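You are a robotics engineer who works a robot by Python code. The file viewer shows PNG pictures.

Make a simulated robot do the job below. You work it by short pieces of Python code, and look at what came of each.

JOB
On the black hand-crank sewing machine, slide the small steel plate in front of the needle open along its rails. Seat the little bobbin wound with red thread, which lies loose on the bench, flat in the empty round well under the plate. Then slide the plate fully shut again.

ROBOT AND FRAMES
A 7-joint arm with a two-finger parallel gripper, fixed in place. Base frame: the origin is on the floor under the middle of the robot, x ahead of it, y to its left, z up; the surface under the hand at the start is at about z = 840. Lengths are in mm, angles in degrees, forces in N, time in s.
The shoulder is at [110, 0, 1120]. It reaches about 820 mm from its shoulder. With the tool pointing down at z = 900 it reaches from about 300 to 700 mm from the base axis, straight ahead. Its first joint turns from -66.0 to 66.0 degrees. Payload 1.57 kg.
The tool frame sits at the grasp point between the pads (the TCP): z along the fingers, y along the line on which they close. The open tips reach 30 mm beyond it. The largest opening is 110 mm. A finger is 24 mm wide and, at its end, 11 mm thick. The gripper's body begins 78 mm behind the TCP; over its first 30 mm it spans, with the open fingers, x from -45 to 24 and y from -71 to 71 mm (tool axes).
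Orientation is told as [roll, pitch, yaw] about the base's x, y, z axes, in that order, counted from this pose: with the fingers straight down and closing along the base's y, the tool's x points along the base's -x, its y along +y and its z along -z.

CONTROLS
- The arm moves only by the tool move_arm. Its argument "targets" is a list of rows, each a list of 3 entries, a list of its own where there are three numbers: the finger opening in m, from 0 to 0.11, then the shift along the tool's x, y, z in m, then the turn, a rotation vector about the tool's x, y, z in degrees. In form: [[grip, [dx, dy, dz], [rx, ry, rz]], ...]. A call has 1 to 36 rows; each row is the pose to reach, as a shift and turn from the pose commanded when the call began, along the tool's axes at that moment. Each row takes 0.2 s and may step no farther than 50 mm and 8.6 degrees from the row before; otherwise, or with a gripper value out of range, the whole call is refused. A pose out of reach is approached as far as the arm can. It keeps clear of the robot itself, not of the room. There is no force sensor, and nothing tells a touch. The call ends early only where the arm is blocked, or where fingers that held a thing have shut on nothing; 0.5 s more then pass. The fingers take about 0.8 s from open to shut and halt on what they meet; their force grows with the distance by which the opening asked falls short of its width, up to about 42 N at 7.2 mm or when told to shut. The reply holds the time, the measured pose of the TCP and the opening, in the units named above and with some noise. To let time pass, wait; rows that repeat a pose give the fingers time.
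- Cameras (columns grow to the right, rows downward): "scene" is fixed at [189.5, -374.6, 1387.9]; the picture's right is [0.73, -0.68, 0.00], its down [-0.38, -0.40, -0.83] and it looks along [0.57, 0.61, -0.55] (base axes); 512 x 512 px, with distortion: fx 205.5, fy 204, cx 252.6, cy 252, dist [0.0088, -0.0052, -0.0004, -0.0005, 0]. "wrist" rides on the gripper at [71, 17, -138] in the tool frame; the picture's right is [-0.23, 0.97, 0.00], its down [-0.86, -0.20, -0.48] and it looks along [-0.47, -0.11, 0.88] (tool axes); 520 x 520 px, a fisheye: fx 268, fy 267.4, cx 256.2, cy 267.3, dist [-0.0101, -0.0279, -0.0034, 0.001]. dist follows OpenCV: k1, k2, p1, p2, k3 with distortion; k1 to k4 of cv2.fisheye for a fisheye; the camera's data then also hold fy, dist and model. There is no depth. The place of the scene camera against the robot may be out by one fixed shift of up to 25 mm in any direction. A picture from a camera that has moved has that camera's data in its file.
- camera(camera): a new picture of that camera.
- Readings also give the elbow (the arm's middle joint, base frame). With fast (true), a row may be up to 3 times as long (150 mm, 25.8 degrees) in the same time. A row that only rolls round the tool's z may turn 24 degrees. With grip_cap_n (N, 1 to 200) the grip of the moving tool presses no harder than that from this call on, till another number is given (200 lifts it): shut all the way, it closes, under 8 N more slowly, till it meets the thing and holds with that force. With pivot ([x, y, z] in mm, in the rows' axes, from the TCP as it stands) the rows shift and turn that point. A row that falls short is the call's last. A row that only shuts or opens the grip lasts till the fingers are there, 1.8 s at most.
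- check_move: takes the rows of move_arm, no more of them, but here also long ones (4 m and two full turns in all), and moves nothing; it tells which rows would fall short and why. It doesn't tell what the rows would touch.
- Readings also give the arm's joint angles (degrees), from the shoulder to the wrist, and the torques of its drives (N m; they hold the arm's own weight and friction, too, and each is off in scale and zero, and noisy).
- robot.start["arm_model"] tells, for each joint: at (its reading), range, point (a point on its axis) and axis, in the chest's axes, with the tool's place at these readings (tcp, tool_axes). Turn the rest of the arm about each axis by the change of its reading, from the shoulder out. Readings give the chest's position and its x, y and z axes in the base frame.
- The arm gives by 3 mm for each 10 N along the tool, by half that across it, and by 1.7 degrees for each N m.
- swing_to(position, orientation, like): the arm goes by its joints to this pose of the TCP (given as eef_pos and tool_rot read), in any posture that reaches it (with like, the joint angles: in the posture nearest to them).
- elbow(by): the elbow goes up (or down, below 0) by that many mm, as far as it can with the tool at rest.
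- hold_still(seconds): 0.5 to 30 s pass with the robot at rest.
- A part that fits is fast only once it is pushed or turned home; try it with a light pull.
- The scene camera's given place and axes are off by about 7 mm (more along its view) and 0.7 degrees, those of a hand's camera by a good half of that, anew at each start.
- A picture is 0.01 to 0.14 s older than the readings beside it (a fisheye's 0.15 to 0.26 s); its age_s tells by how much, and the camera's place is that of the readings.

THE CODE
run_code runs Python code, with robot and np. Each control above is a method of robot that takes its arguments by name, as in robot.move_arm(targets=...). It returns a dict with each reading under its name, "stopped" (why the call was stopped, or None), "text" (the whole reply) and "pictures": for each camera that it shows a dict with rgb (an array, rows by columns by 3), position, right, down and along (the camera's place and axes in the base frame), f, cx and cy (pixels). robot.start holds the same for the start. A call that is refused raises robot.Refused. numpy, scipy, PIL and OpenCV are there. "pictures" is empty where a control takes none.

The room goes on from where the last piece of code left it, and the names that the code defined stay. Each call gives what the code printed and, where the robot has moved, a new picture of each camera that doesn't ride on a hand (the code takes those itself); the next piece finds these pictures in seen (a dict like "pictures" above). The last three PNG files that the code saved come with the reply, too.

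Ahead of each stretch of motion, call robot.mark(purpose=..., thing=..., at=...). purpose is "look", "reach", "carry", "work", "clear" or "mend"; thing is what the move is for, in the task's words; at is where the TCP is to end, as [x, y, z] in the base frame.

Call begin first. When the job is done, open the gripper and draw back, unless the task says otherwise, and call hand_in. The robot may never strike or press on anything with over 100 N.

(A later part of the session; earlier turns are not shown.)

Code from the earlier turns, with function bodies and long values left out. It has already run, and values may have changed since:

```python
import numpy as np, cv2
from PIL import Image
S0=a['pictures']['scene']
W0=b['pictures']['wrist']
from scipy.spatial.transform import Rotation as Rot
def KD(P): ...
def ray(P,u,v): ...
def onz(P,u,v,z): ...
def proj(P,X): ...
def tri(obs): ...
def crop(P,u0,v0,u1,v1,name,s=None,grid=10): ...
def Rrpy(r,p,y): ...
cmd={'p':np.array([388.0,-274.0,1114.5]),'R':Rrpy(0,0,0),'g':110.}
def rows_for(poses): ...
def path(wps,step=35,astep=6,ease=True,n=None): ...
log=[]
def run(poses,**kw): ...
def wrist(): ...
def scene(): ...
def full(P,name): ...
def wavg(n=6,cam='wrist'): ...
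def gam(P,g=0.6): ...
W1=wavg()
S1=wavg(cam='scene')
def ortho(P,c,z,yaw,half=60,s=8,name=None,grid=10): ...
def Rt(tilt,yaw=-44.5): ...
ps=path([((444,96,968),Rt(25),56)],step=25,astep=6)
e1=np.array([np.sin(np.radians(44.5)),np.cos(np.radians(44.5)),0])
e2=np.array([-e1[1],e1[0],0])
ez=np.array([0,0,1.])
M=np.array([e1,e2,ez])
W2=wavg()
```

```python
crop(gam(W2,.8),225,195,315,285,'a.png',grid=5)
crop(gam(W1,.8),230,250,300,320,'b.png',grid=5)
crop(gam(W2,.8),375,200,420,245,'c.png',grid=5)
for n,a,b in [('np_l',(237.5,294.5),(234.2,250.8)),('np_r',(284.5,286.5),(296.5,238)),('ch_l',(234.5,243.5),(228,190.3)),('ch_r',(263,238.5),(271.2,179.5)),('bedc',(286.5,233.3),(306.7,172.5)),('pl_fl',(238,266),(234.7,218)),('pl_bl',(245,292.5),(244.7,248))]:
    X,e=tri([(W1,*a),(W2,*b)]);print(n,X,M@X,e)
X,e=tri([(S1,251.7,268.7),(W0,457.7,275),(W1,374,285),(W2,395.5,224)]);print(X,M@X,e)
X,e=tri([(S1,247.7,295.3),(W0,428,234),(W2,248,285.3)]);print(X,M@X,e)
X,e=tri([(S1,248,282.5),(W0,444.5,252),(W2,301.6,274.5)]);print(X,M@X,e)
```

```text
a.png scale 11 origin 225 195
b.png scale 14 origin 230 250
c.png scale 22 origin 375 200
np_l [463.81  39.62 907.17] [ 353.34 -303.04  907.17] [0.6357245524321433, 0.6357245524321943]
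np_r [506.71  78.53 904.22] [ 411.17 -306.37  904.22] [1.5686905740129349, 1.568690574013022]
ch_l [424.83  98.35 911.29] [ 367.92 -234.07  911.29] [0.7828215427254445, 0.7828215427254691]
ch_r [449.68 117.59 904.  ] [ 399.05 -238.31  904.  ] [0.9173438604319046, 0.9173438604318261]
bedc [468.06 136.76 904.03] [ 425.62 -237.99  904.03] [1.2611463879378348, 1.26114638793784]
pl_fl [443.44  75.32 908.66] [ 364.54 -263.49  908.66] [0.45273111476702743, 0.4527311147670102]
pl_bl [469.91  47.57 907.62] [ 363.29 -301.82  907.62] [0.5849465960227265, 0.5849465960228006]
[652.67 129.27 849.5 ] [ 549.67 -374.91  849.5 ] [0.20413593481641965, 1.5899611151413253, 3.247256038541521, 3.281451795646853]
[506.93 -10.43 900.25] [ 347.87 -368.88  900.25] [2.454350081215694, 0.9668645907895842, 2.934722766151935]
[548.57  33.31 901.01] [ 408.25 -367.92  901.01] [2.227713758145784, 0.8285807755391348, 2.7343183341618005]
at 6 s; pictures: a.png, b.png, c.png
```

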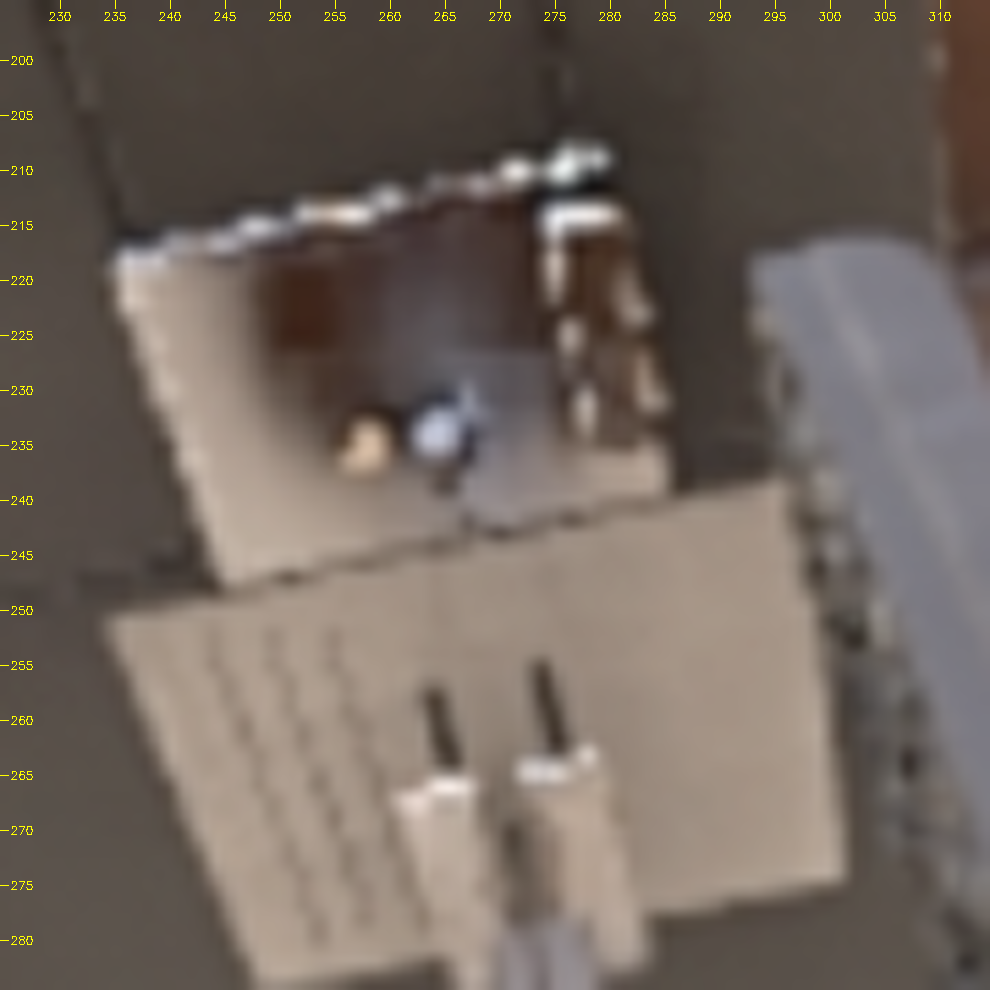

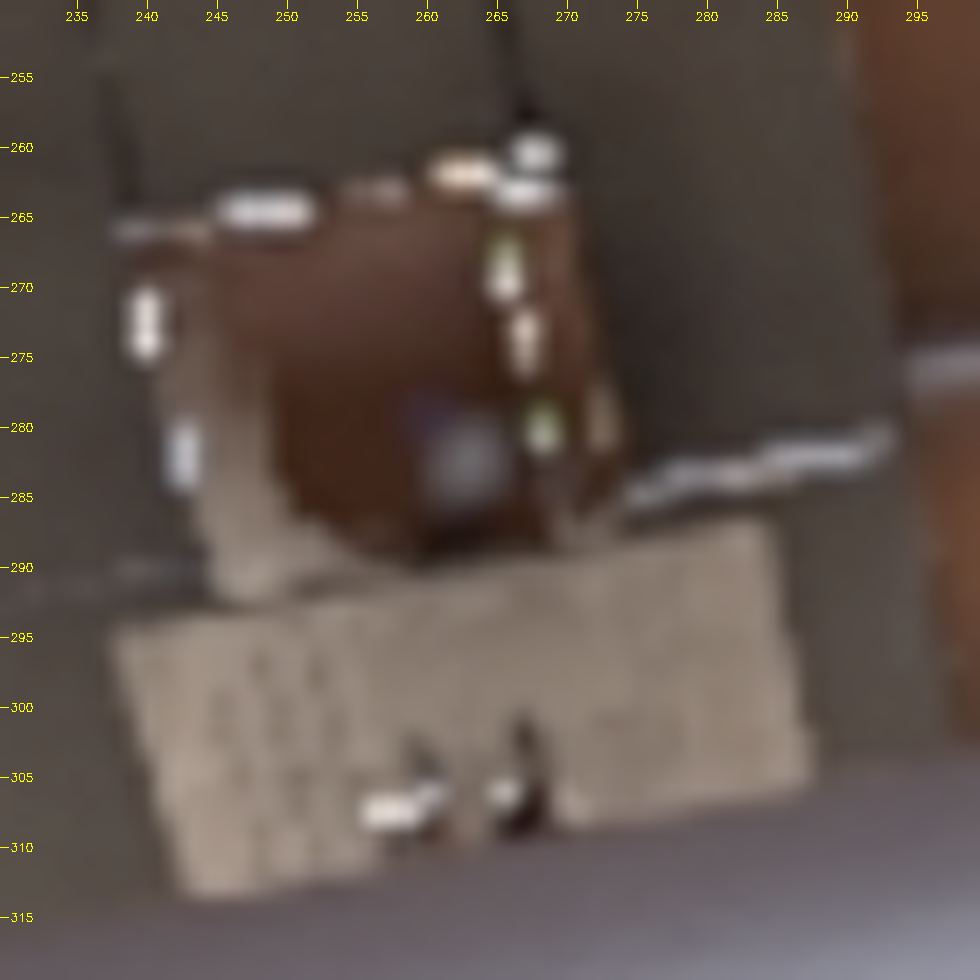

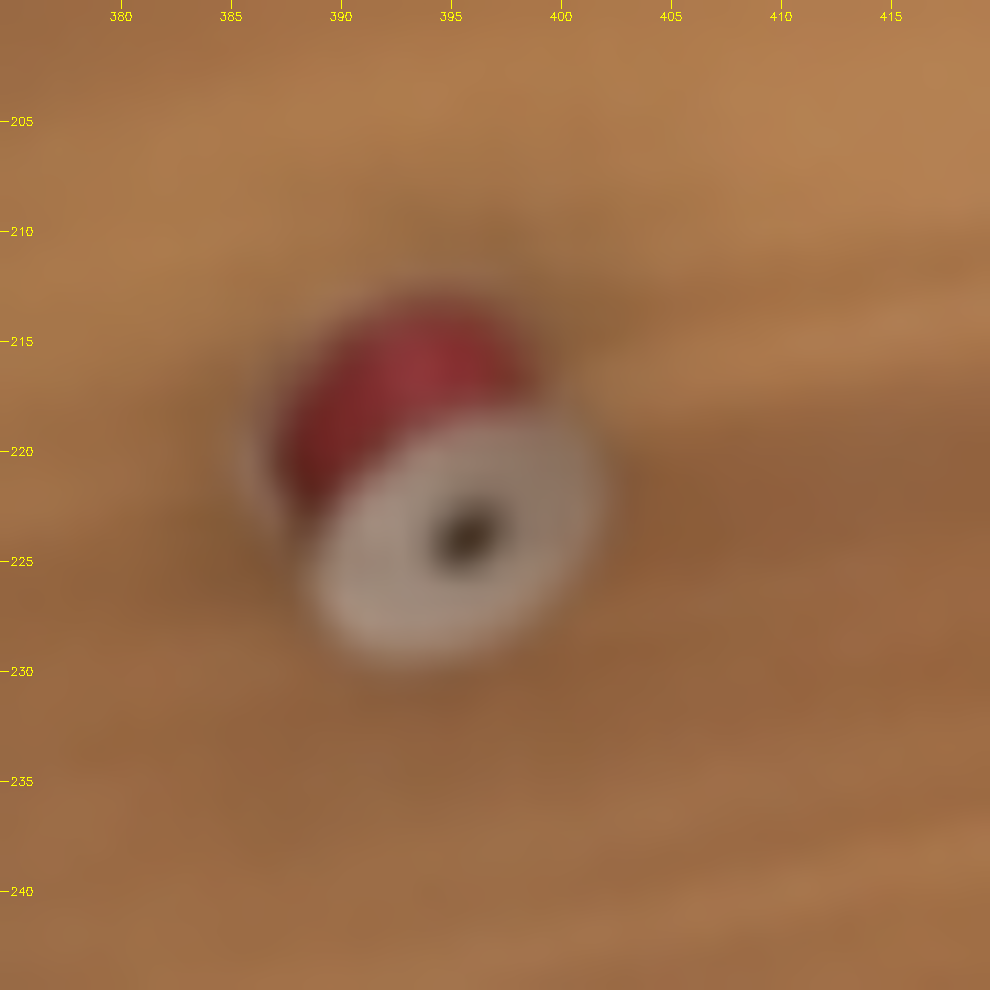

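```python
# nominal cam in tool frame, from start picture
def toolpose(r): return np.array(r['eef_pos'],float),Rrpy(*r['tool_rot'])
T0=toolpose(robot.start);T1=toolpose(log[0][1]);T2=toolpose(log[1][1])
for W,T in((W0,T0),(W1,T1),(W2,T2)):
    print(T[1].T@(W['position']-T[0]),np.round(T[1].T@W['right'],4).tolist(),np.round(T[1].T@W['down'],4).tolist(),np.round(T[1].T@W['along'],4).tolist())
print(robot.camera(camera='wrist').keys())
def overlay(P,pts,box,name,g=.8,grid=5,lines=None):
    u0,v0,u1,v1=box; s=max(1,1000//max(u1-u0,v1-v0))
    crop(gam(P,g),u0,v0,u1,v1,name,s=s,grid=grid)
    im=np.array(Image.open(name))
    if len(pts):
      for u,v in proj(P,pts): cv2.circle(im,(int((u-u0+.5)*s),int((v-v0+.5)*s)),2,(0,255,0),-1)
    for L in (lines or []):
        q=((proj(P,L)-[u0,v0]+.5)*s).astype(np.int32); cv2.polylines(im,[q],False,(0,255,255),1)
    Image.fromarray(im).save(name)
def fpts(T,g):
    return [T[0]+T[1]@np.array([x,s*(g/2+t),z]) for s in(-1,1) for x in(-12,0,12) for z in(30,0) for t in (0,)]
overlay(W2,fpts(T2,56),(160,195,350,325),'a.png',grid=10)
overlay(W0,fpts(T0,110.3),(125,230,205,310),'b.png')
overlay(W0,fpts(T0,110.3),(315,195,395,275),'c.png')
```

```text
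[  72.74   17.2  -139.17] [-0.226, 0.9741, -0.0006] [-0.8552, -0.1987, -0.4788] [-0.4665, -0.1077, 0.878]
[  70.81   17.05 -139.45] [-0.2261, 0.9741, 0.002] [-0.8553, -0.1974, -0.479] [-0.4662, -0.11, 0.8778]
[  71.79   17.1  -140.2 ] [-0.2295, 0.9732, -0.0007] [-0.8542, -0.2018, -0.4794] [-0.4668, -0.1095, 0.8776]
dict_keys(['stopped', 'text', 'taken', 'pictures'])
a.png scale 5 origin 160 195
b.png scale 12 origin 125 230
c.png scale 12 origin 315 195
at 6 s; pictures: a.png, b.png, c.png
```

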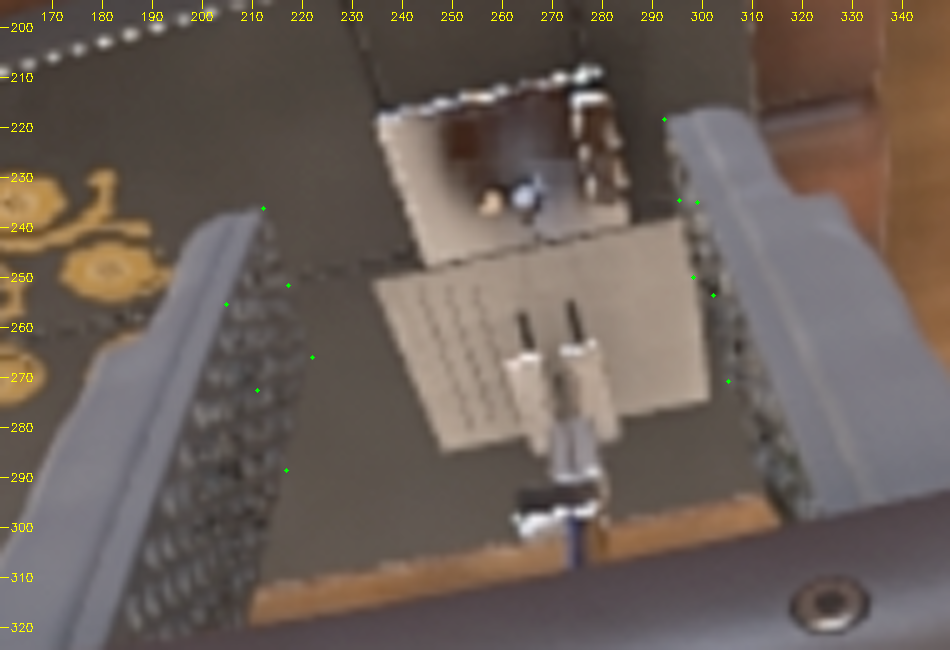

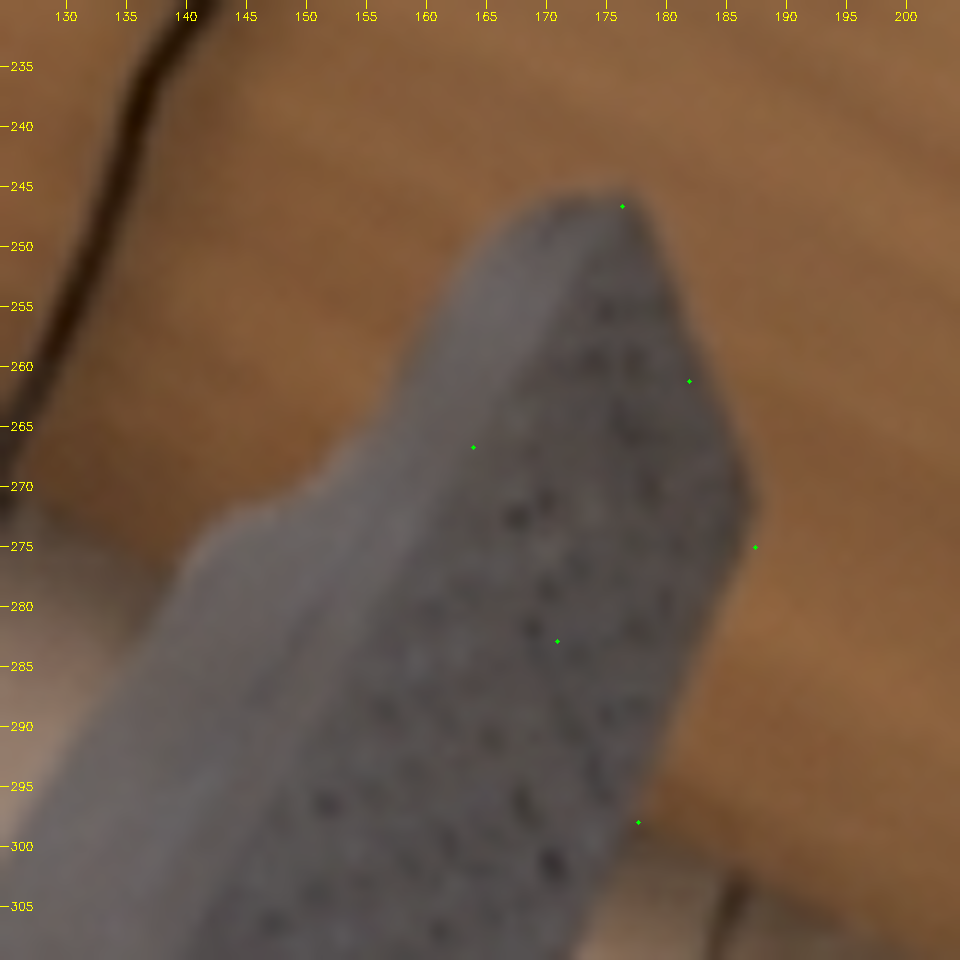

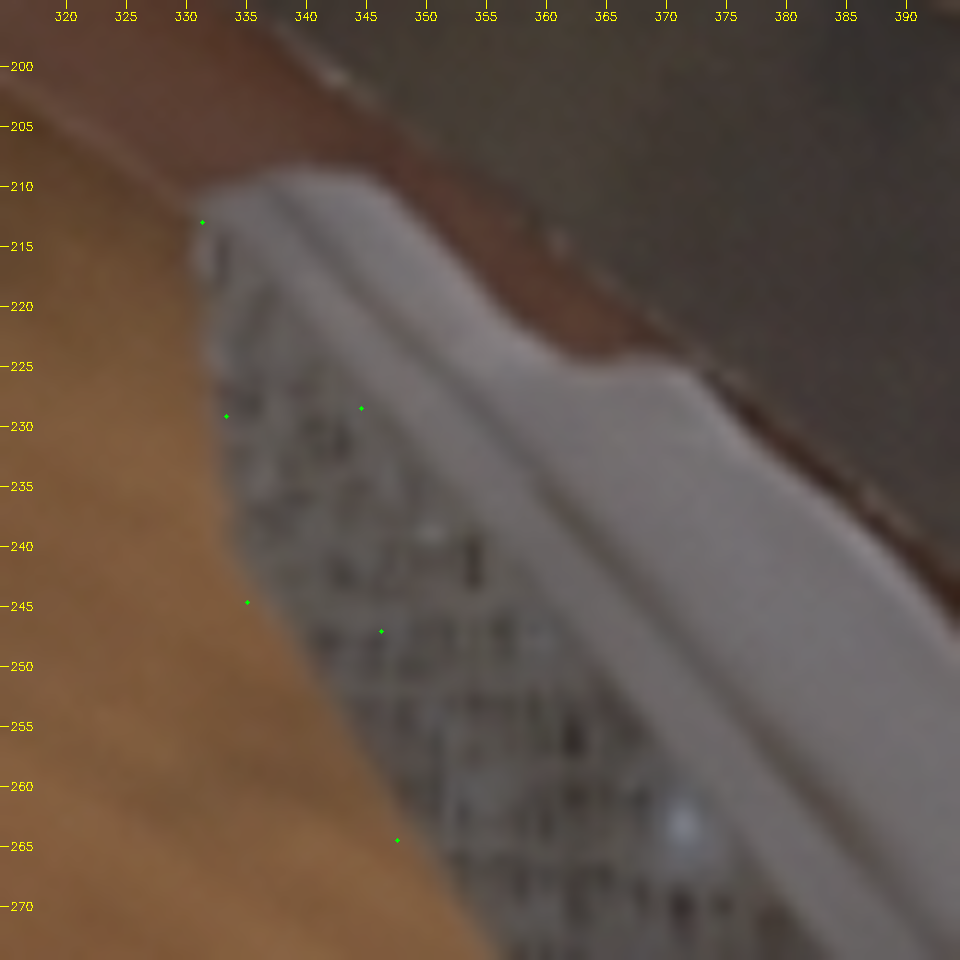

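```python
S2=wavg(8,'scene')
def boxl(T):
    return [np.array([T[0]+T[1]@np.array(p) for p in [(-45,-71,z),(24,-71,z),(24,71,z),(-45,71,z),(-45,-71,z)]]) for z in(-78,-108)]
overlay(S2,fpts(T2,56),(160,215,260,315),'a.png',g=.6,lines=boxl(T2))
overlay(S1,fpts(T1,59),(150,185,240,275),'b.png',g=.6,lines=boxl(T1))
overlay(S0,fpts(T0,110.3),(235,220,395,390),'c.png',g=.6,lines=boxl(T0),grid=10)
```

```text
pos sd [0. 0. 0.]
a.png scale 10 origin 160 215
b.png scale 11 origin 150 185
c.png scale 5 origin 235 220
at 6 s; pictures: a.png, b.png, c.png
```

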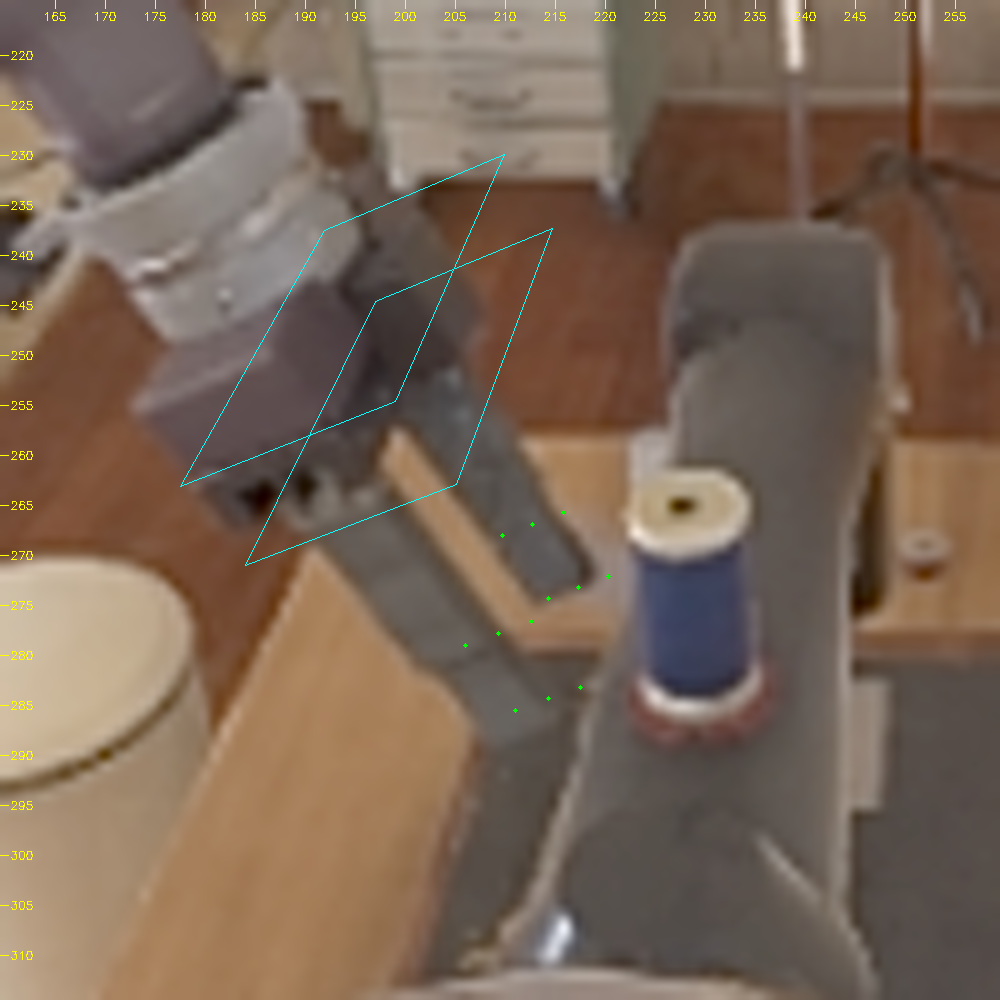

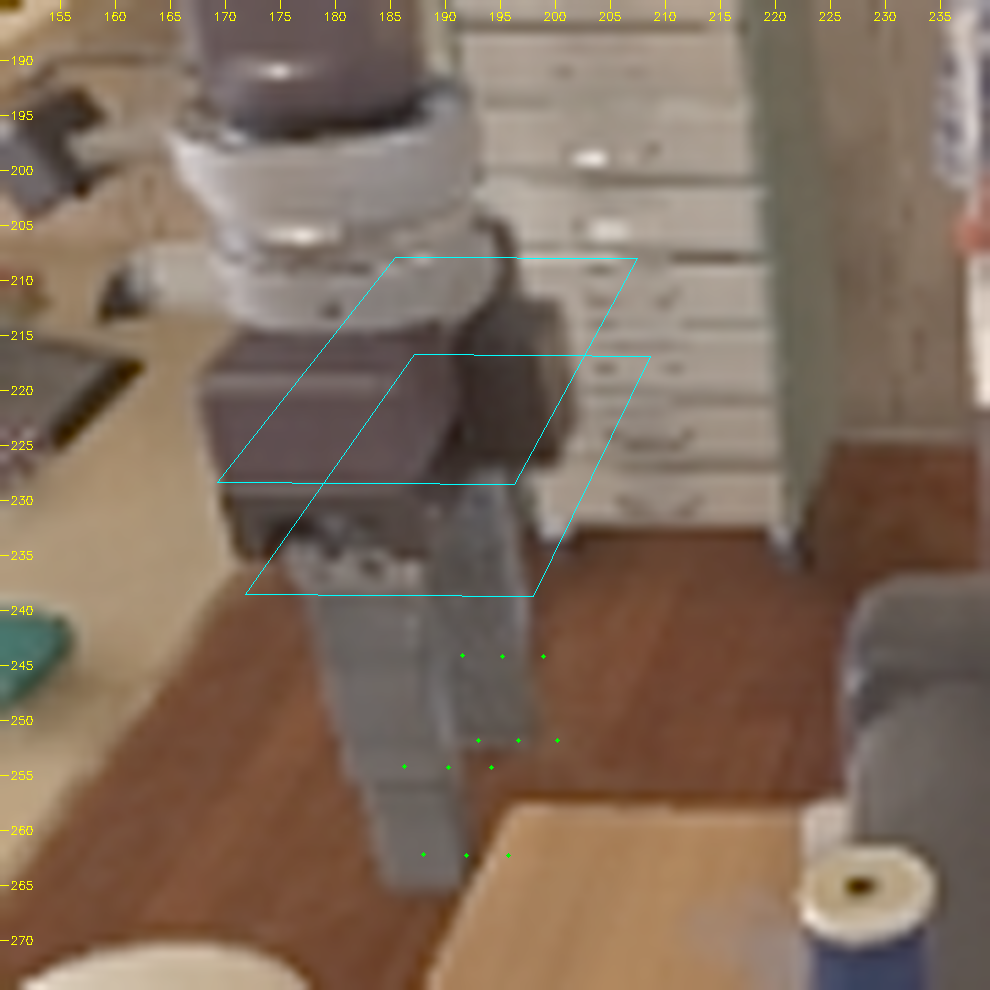

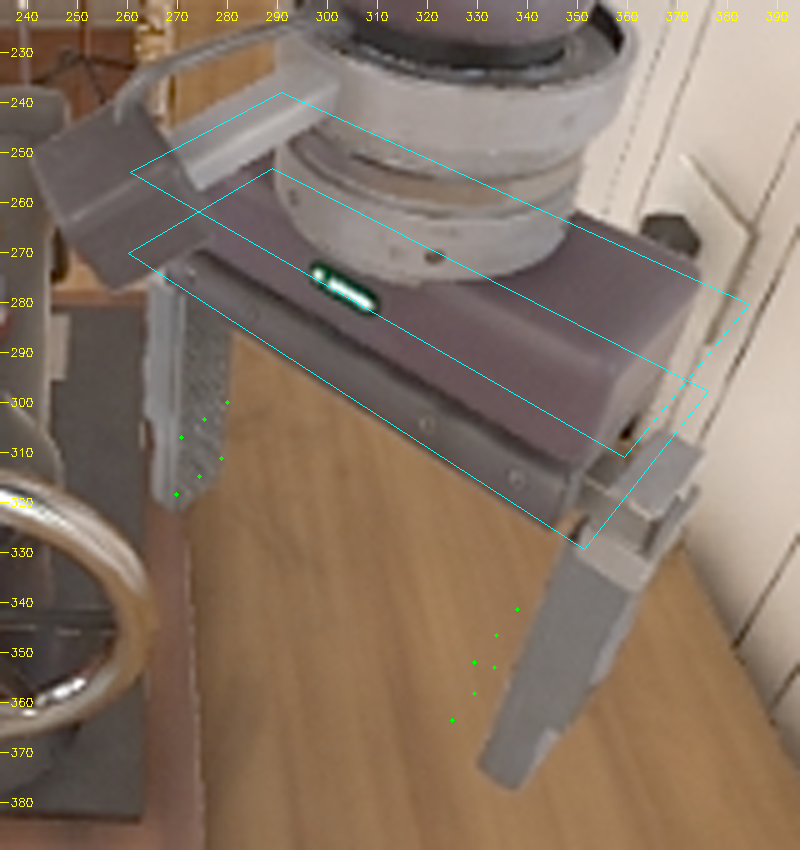

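```python
from scipy.optimize import least_squares
for W,l in ((W1,log[0]),(W2,log[1])):
    T=(l[0]['p'],l[0]['R']); print(T[1].T@(W['position']-T[0]),np.round(T[1].T@W['right'],4).tolist(),np.round(T[1].T@W['along'],4).tolist())
crop(gam(W1,.8),120,255,200,335,'a.png',grid=5)
crop(gam(W2,.8),85,205,205,305,'b.png',grid=5)
ia=ortho(W1,M.T@[430,-250,0],840,-44.5,half=250,s=2,grid=50); ib=ortho(W2,M.T@[430,-250,0],840,-44.5,half=250,s=2,grid=50)
Image.fromarray(np.hstack([ia,ib])).save('c.png')
```

```text
[  71.15   16.23 -140.1 ] [-0.2261, 0.9741, 0.0033] [-0.4677, -0.1115, 0.8768]
[  71.69   15.86 -139.58] [-0.2295, 0.9732, 0.001] [-0.4668, -0.111, 0.8774]
a.png scale 12 origin 120 255
b.png scale 8 origin 85 205
at 6 s; pictures: a.png, b.png, c.png
```

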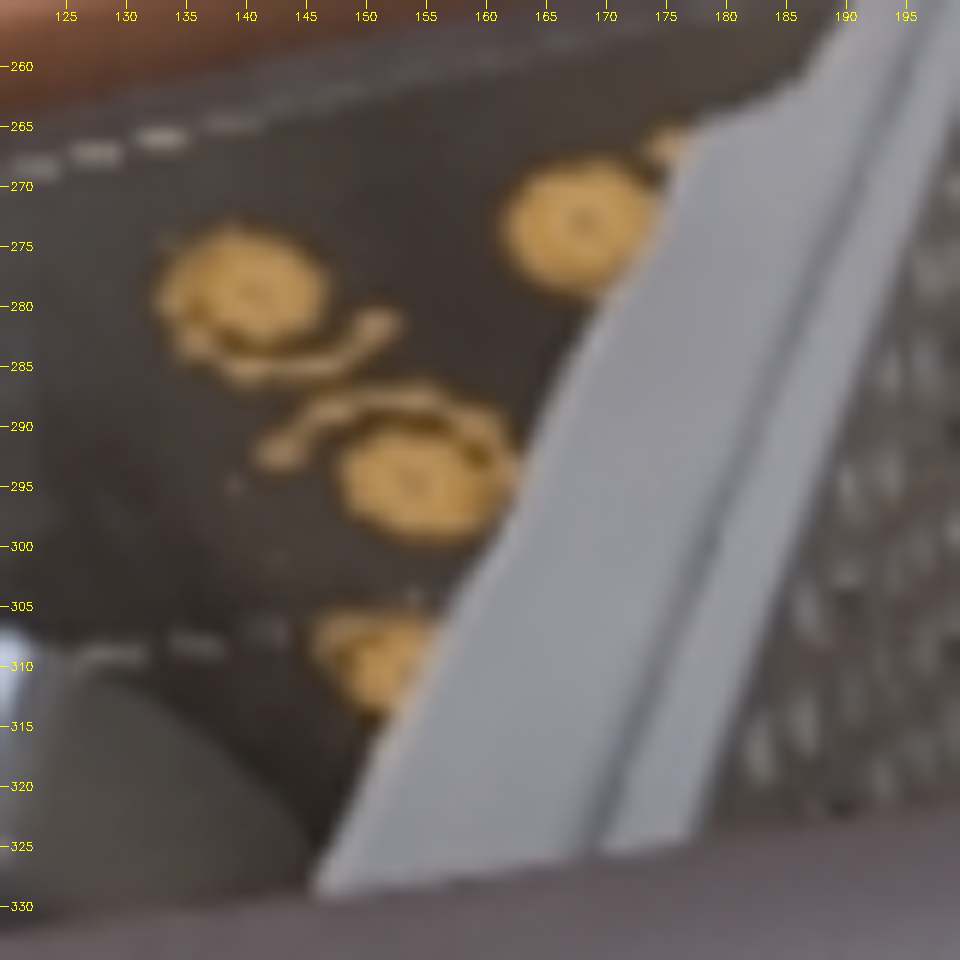

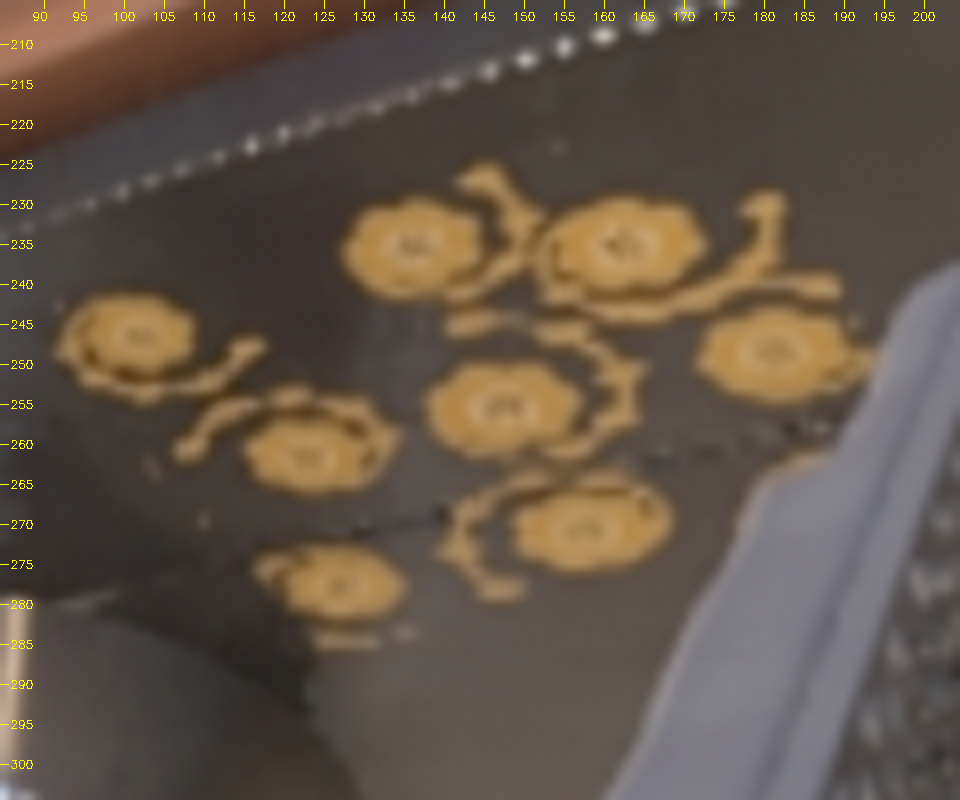

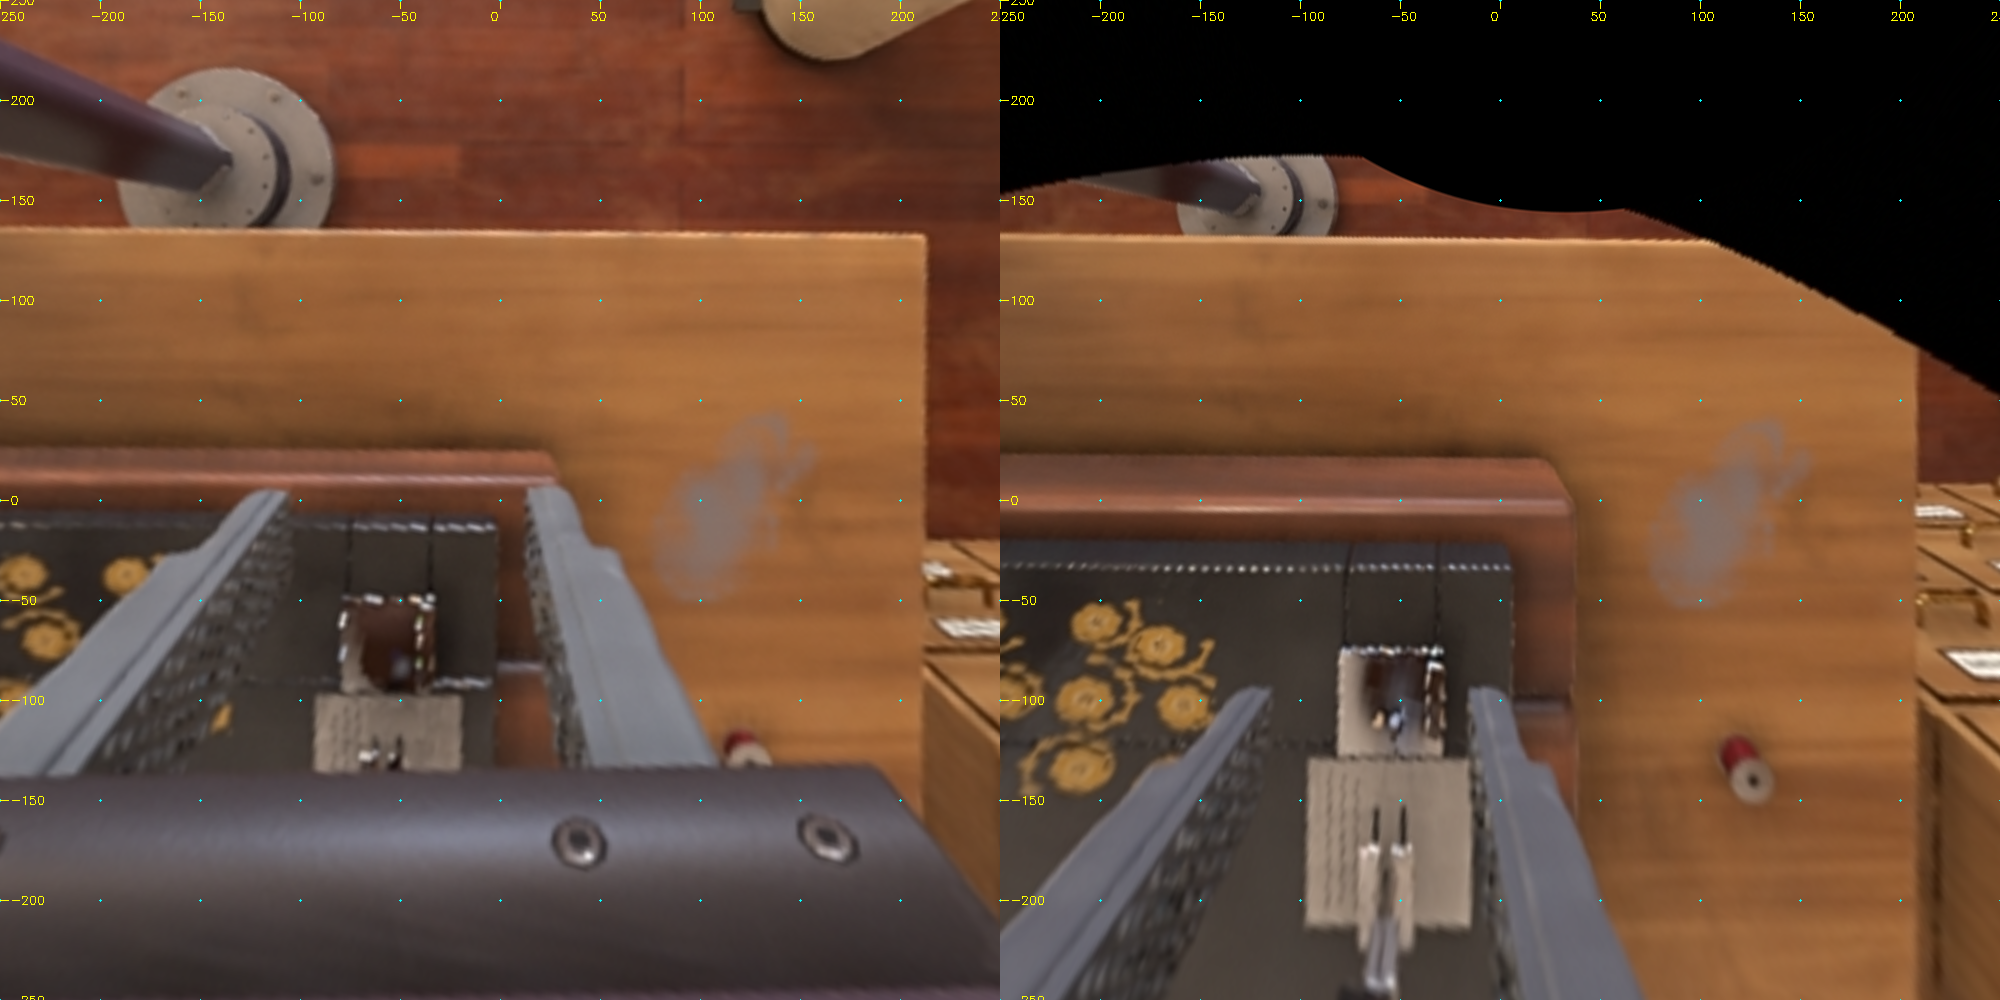

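```python
def camR(P): return np.array([P['right'],P['down'],P['along']]).T
Rtc=Rot.from_matrix(np.array([T[1].T@camR(W) for W,T in((W0,T0),(W1,T1),(W2,T2))])).mean().as_matrix()
ptc=np.array([71.8,17.1,-139.6])
def tool_from_cam(W):
    R=Rot.from_matrix(camR(W)@Rtc.T).as_matrix(); return W['position']-R@ptc,R
views={'W0':W0,'W1':W1,'W2':W2}
def patch(P,c,half,s):
    n=int(2*half*s);a=(np.arange(n)+.5)/s-half;A,B=np.meshgrid(a,-a)
    X=np.array(c,float)+A.reshape(-1,1)*e1+B.reshape(-1,1)*e2
    uv=proj(P,X).reshape(n,n,2).astype(np.float32)
    return cv2.remap(P['rgb'].astype(np.float32),uv[...,0],uv[...,1],cv2.INTER_CUBIC)
def match(Pa,Pb,cm,half=10,search=7,s=5):
    c=M.T@np.array(cm,float)
    a=patch(Pa,c,half,s);b=patch(Pb,c,half+search,s)
    r=cv2.matchTemplate(b,a,cv2.TM_CCOEFF_NORMED);_,mx,_,(x,y)=cv2.minMaxLoc(r)
    d=(x/s-search)*e1-(y/s-search)*e2
    return proj(Pa,c)[0],proj(Pb,c+d)[0],mx,M@d
pts={} # name:(plane,{view:uv})
for i,uv in enumerate([(140.8,279),(168.2,273),(154.2,294.7)]):
    cm=M@onz(W1,*uv,906);a,b,mx,d=match(W1,W2,cm,half=8);print(cm,b,mx,d);pts['fl%d'%i]=('bed',{'W1':a,'W2':b})
pts['fl0']=('bed',{'W1':(140.8,279),'W2':(101.7,246.4)});pts['fl1']=('bed',{'W1':(168.2,273),'W2':(136.2,235.4)});pts['fl2']=('bed',{'W1':(154.2,294.7),'W2':(123,261.5)})
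for i,cm in enumerate([(565,-225,840),(530,-262,840),(540,-285,840),(305,-160,840)]):
    a,b,mx,d=match(W1,W2,cm,half=20,search=10,s=4);print(cm,b,mx,d)
    if mx>.85: pts['st%d'%i]=('bench',{'W1':a,'W2':b})
for n,uv in dict(np_l=(237.5,294.5),np_r=(284.5,286.5)).items():
    cm=M@onz(W1,*uv,906);a,b,mx,d=match(W1,W2,cm,half=4,search=4,s=8);print(n,cm,b,mx,d)
pts['np_l']=('np',{'W1':(237.4,294.4),'W2':(233.9,250.5)})
pts['np_r']=('np',{'W1':(284.6,286.3),'W2':(296.3,237.9)})
pts['np_bl']=('np',{'S':(247.7,295.3),'W0':(428,234),'W2':(248,285.3)})
pts['np_br']=('np',{'S':(248.2,282.5),'W0':(444.5,252.2),'W2':(301.6,274.5)})
pts['ch_l']=('bed',{'W1':(234.6,243.6),'W2':(228,190.0)})
pts['ch_r']=('bed',{'W1':(263,238.4),'W2':(271.2,179.5)})
pts['bedc']=('bed',{'W1':(286.7,233.4),'W2':(306.9,172.5),'S':(211.8,279.5)})
pts['bob']=(None,{'S':(251.7,268.9),'W0':(457.7,275),'W2':(395.7,223.9)})
pts['spool']=(None,{'S':(227.7,265),'W0':(498,224.5)})
pts['benchc']=('bench',{'S':(195.8,257.5),'W0':(516.2,212.5),'W1':(416,113.5)})
pts['bedrb']=('bed',{'S':(262.7,381.5),'W0':(290,163.5)})
# finger obs: (camera view, pose view, sx, y, outer, uv)
fobs=[('W0','W0',1,-55.15,0,(176.8,245)),('W0','W0',-1,-55.15,0,(188,272)),('W0','W0',1,55.15,0,(330.5,211)),('W0','W0',-1,55.15,0,(334,241)),
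('W2','W2',1,-28,0,(211.8,236)),('W2','W2',-1,-28,0,(221.5,264)),('W2','W2',1,28,0,(292.7,217.7)),
('S','W1',-1,29.5,0,(198.2,252.5)),('S','W1',1,-29.5,1,(184.3,265.3)),('S','W1',-1,-29.5,1,(191.7,265.4)),
('S','W2',1,28,0,(213,275.2)),('S','W2',-1,28,0,(219,272.5)),('S','W2',1,-28,1,(208.5,289.2)),('S','W2',-1,-28,1,(214.5,286.7)),
('S','W0',1,55.15,0,(270,322)),('S','W0',-1,55.15,0,(279,315)),('S','W0',1,-55.15,0,(330,373))]
planes0={'bed':905.,'np':906.,'bench':838.}
def mk(P,p,R,fs=1):
    Q=dict(P);Q['position']=p;Q['right'],Q['down'],Q['along']=R.T;Q['f']=P['f']*fs;Q['fy']=P['fy']*fs;return Q
rv=lambda v:Rot.from_rotvec(v,degrees=True).as_matrix()
def BA(verbose=True,sp=0.5,sr=0.12):
    global C,TP,X3,PL,cal
    vn=list(views);pn=list(pts);ln=list(planes0)
    Tn={v:tool_from_cam(views[v]) for v in vn}
    allv=dict(views,S=S1)
    X0=np.array([tri([(allv[v],*uv) for v,uv in pts[n][1].items()])[0] for n in pn])
    x0=np.r_[np.zeros(12),0,11.5,9,np.zeros(6*len(vn)),[planes0[l] for l in ln],X0.ravel()]
    RS=Rot.from_matrix(camR(S1)).as_matrix()
    def unpack(x):
        C={'S':mk(S1,S1['position']+x[6:9],rv(x[9:12])@RS)};TP={}
        for i,v in enumerate(vn):
            d=x[15+6*i:21+6*i];p=Tn[v][0]+d[:3];R=rv(d[3:])@Tn[v][1];TP[v]=(p,R)
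            C[v]=mk(views[v],p+R@(ptc+x[:3]),R@rv(x[3:6])@Rtc,1+x[12]/100)
        o=15+6*len(vn);PL=dict(zip(ln,x[o:o+len(ln)]));X=dict(zip(pn,x[o+len(ln):].reshape(-1,3)))
        return C,TP,PL,X
    def res(x,show=False):
        C,TP,PL,X=unpack(x)
        r=[x[:3]/3,x[3:6]/.35,x[6:9]/15,x[9:12]/.6,[x[12]/.3,(x[13]-11.7)/.5,(x[14]-9)/2]]
        for i in range(len(vn)): r+= [x[15+6*i:18+6*i]/sp,x[18+6*i:21+6*i]/sr]
        for v in C:
            ns=[n for n in pn if v in pts[n][1]]
            if not ns: continue
            e=proj(C[v],[X[n] for n in ns])-np.array([pts[n][1][v] for n in ns]);r.append(e.ravel()/.4)
            if show: print(v,'rms',np.sqrt((e**2).mean()).round(2),[(n,ee.round(1).tolist()) for n,ee in zip(ns,e) if np.abs(ee).max()>.8])
        for n in pn:
            if pts[n][0]: r.append([(X[n][2]-PL[pts[n][0]])/.3])
        for cv,v,sx,y,o,uv in fobs:
            e=proj(C[cv],TP[v][0]+TP[v][1]@np.array([sx*x[13],y+np.sign(y)*o*x[14],30]))[0]-uv;r.append(e/.7)
            if show and np.abs(e).max()>1: print('f',cv,v,sx,y,e)
        return np.concatenate(r)
    s=least_squares(res,x0,loss='soft_l1',f_scale=2);x=s.x;cal=x[:15].copy()
    C,TP,PL,X3=unpack(x);sd=np.sqrt(np.diag(np.linalg.inv(s.jac.T@s.jac)))
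    if verbose:
        res(x,True);print('wrist',x[:6],'sd',sd[:6],'\nscene',x[6:12],'f,w,t',x[12:15])
        o=15+6*len(vn);print({k:round(float(v),2) for k,v in PL.items()},sd[o:o+len(ln)])
        for i,v in enumerate(vn): print(v,x[15+6*i:21+6*i],'tcp(m)',M@TP[v][0])
BA()
for n in X3: print(n,M@X3[n])
```

```text
[ 236.32 -255.86  906.  ] [101.72 246.66] 0.9839631915092468 [ 0.6 -0.8  0. ]
[ 277.47 -255.56  906.  ] [135.79 235.44] 0.8610169887542725 [-0.2 -0.8  0. ]
[ 244.97 -282.33  906.  ] [123.13 261.43] 0.9798967242240906 [ 0.2 -0.6  0. ]
(565, -225, 840) [417.83 115.31] 0.9960222244262695 [-2.25 -3.25  0.  ]
(530, -262, 840) [388.52 146.45] 0.9948108196258545 [-2.  -3.5  0. ]
(540, -285, 840) [394.68 163.12] 0.9968607425689697 [-1.75 -3.25  0.  ]
(305, -160, 840) [134.36 102.1 ] 0.9743523597717285 [-0.25 -3.    0.  ]
np_l [ 353.72 -303.78  906.  ] [234.13 250.43] 0.9901434183120728 [-1.25 -0.13  0.  ]
np_r [ 412.72 -304.69  906.  ] [295.62 238.35] 0.4971359372138977 [-4.  -0.5  0. ]
S rms 0.17 []
W0 rms 0.13 []
W1 rms 0.23 [('np_r', [-0.8, 0.1])]
W2 rms 0.15 []
wrist [ 0.61 -0.05 -2.02 -0.19 -0.28  0.22] sd [0.81 0.68 0.83 0.19 0.23 0.14] 
scene [ 12.17  12.09 -15.06   0.22  -0.34  -0.04] f,w,t [ 0.09 11.55 10.12]
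{'bed': 901.22, 'np': 903.58, 'bench': 841.62} [1.2  0.95 2.03]
W0 [ 0.13  0.01  0.04  0.06 -0.01 -0.1 ] tcp(m) [  76.46 -468.42 1114.09]
W1 [-0.05 -0.84 -0.17 -0.12 -0.05 -0.01] tcp(m) [ 400.89 -197.27 1040.48]
W2 [-0.09  0.8   0.14  0.07  0.06  0.04] tcp(m) [ 378.64 -248.89  968.24]
fl0 [ 231.72 -260.12  901.21]
fl1 [ 273.76 -260.25  901.24]
fl2 [ 240.03 -287.63  901.25]
st0 [ 565.07 -228.13  841.61]
st1 [ 529.96 -265.35  841.63]
st2 [ 540.16 -288.4   841.63]
st3 [ 305.91 -161.84  841.61]
np_l [ 351.83 -308.1   903.56]
np_r [ 411.14 -309.37  903.54]
np_bl [ 350.33 -370.04  903.6 ]
np_br [ 410.96 -370.49  903.63]
ch_l [ 366.02 -241.03  901.26]
ch_r [ 399.26 -241.23  901.18]
bedc [ 426.64 -241.32  901.17]
bob [ 550.25 -377.58  853.68]
spool [ 222.94 -337.5  1117.15]
benchc [ 644.95 -120.21  841.61]
bedrb [  98.02 -414.88  901.24]
at 6 s; pictures: none, as the robot has not moved
```

```python
def B(m): return M.T@np.array(m,float)
def side(vs,cm,z,half=30,s=12,name='a.png',g=.8,grid=5):
    Image.fromarray(np.hstack([ortho(gam(C[v] if isinstance(v,str) else v,g),B([cm[0],cm[1],0]),z,-44.5,half=half,s=s,grid=grid) for v in vs])).save(name)
side(['W1','W2'],(382,-288),903.6,name='a.png')
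side(['W1','W2'],(382,-288),908.6,name='b.png')
for n,a,b in [('rib front',(266.5,263.1),(277.2,214)),('rib back',(271,284.5),(281.3,235.5)),('plate front',(256,263.3),(258,213))]:
    X,e=tri([(C['W1'],*a),(C['W2'],*b)]);print(n,M@X,e)
for z in (1000,1020,1040,1060): print(z,M@onz(C['S'],222.5,260,z),M@onz(C['S'],226.3,246,z+40))
```

```text
rib front [ 397.63 -268.71  910.32] [0.3169100075765717, 0.3169100075765356]
rib back [ 396.83 -303.79  902.01] [0.8253203690192655, 0.8253203690192749]
plate front [ 383.54 -271.66  900.56] [0.7917995595870884, 0.7917995595871302]
1000 [ 405.42 -290.11 1000.  ] [ 425.   -302.14 1040.  ]
1020 [ 377.38 -295.89 1020.  ] [ 392.41 -307.89 1060.  ]
1040 [ 349.33 -301.67 1040.  ] [ 359.81 -313.64 1080.  ]
1060 [ 321.28 -307.45 1060.  ] [ 327.22 -319.39 1100.  ]
at 6 s; pictures: a.png, b.png
```

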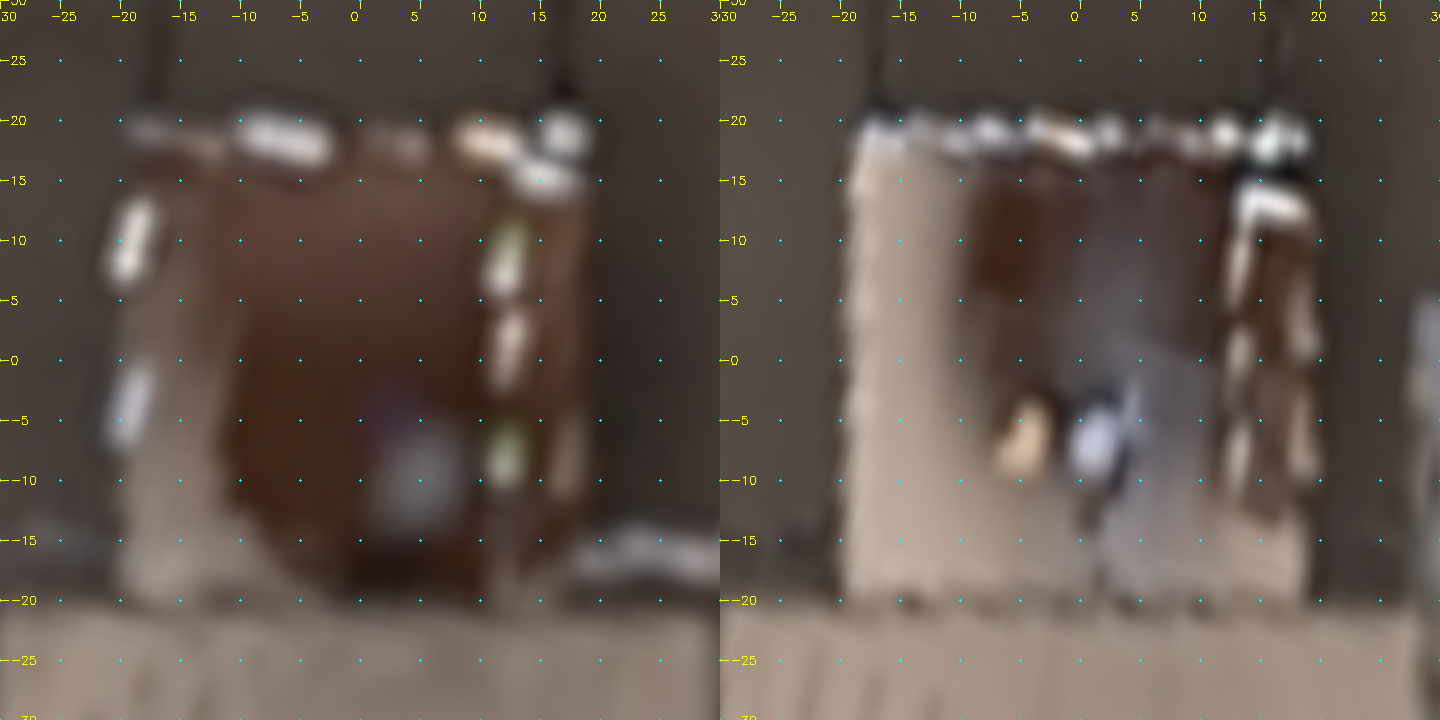

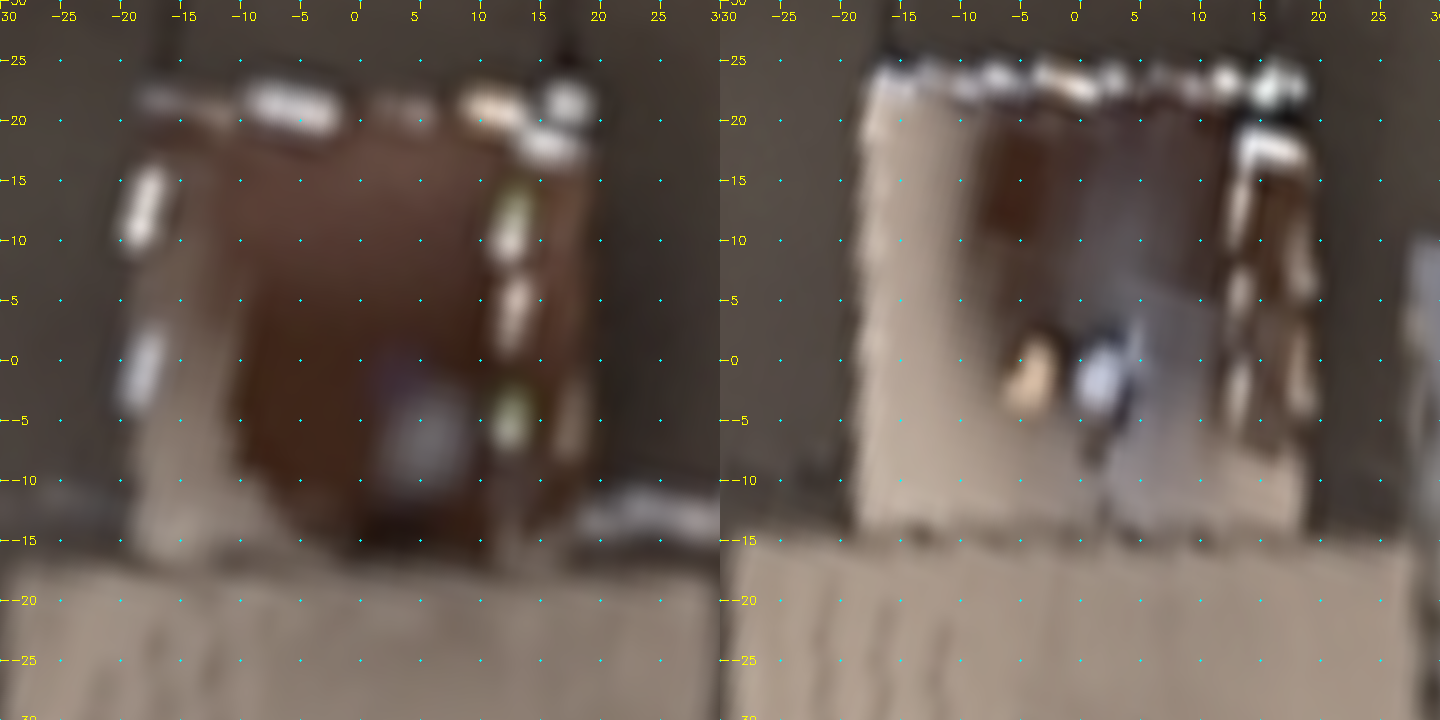

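```python
KT=np.array([11.7,0,30.])
RT=Rt(25,-44.8)
def K2p(km,R=None):
    R=RT if R is None else R
    return B(km)-R@KT
def Kof(T): return M@(T[0]+T[1]@KT)
print('K now',Kof(TP['W2']),'cmd',Kof((cmd['p'],cmd['R'])))
hover=K2p((398.6,-270,917))
tgt=K2p((398.6,-274,904.5)); end=K2p((436,-274,904.5))
print(robot.check_move(targets=rows_for([(hover,RT,22),(tgt,RT,22),(end,RT,22)]))['text'])
robot.mark(purpose='reach',thing='rib of the small steel slide plate',at=[float(x) for x in tgt])
r=run(path([(hover,RT,22)],step=10))
W3=wavg();views['W3']=W3
def corr(W):
    p,R=tool_from_cam(W);return mk(W,p+R@(ptc+cal[:3]),R@rv(cal[3:6])@Rtc,1+cal[12]/100)
print('K',Kof(tool_from_cam(W3)),Kof(toolpose(r)))
def boxm(a,b,c,d,z): return np.array([B(p) for p in[(a,c,z),(b,c,z),(b,d,z),(a,d,z),(a,c,z)]])
full(W3,'wrist.png');overlay(corr(W3),[],(185,170,315,300),'a.png',lines=[boxm(363,401,-269,-308,903.6),boxm(394.8,401,-269.5,-295.5,909.5)],grid=10)
```

```text
K now [ 378.65 -250.93  936.1 ] cmd [ 379.68 -251.47  935.87]
every row is in reach
cmd [470.49  96.52 949.13] stopped None
time_s: 7.7
eef_pos: [469.9, 95.8, 949.3]
tool_rot: [-0.3, -24.9, -44.6]
finger_gap: 22.0
joint angles: [-48.7, 36.1, -19.5, 132.1, -58.6, 15.4, 135.0]
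joint torques: [0.18, -6.13, -0.77, -2.39, 0.08, 0.37, 0.01]
elbow: [260.1, 156.1, 1377.2]
joints allow a turn about the tool's z of: [90.0, -320.0]
pos sd [0. 0. 0.]
K [ 396.06 -271.38  917.8 ] [ 397.53 -270.03  917.16]
a.png scale 7 origin 185 170
at 8 s; pictures: scene, wrist.png, a.png
```

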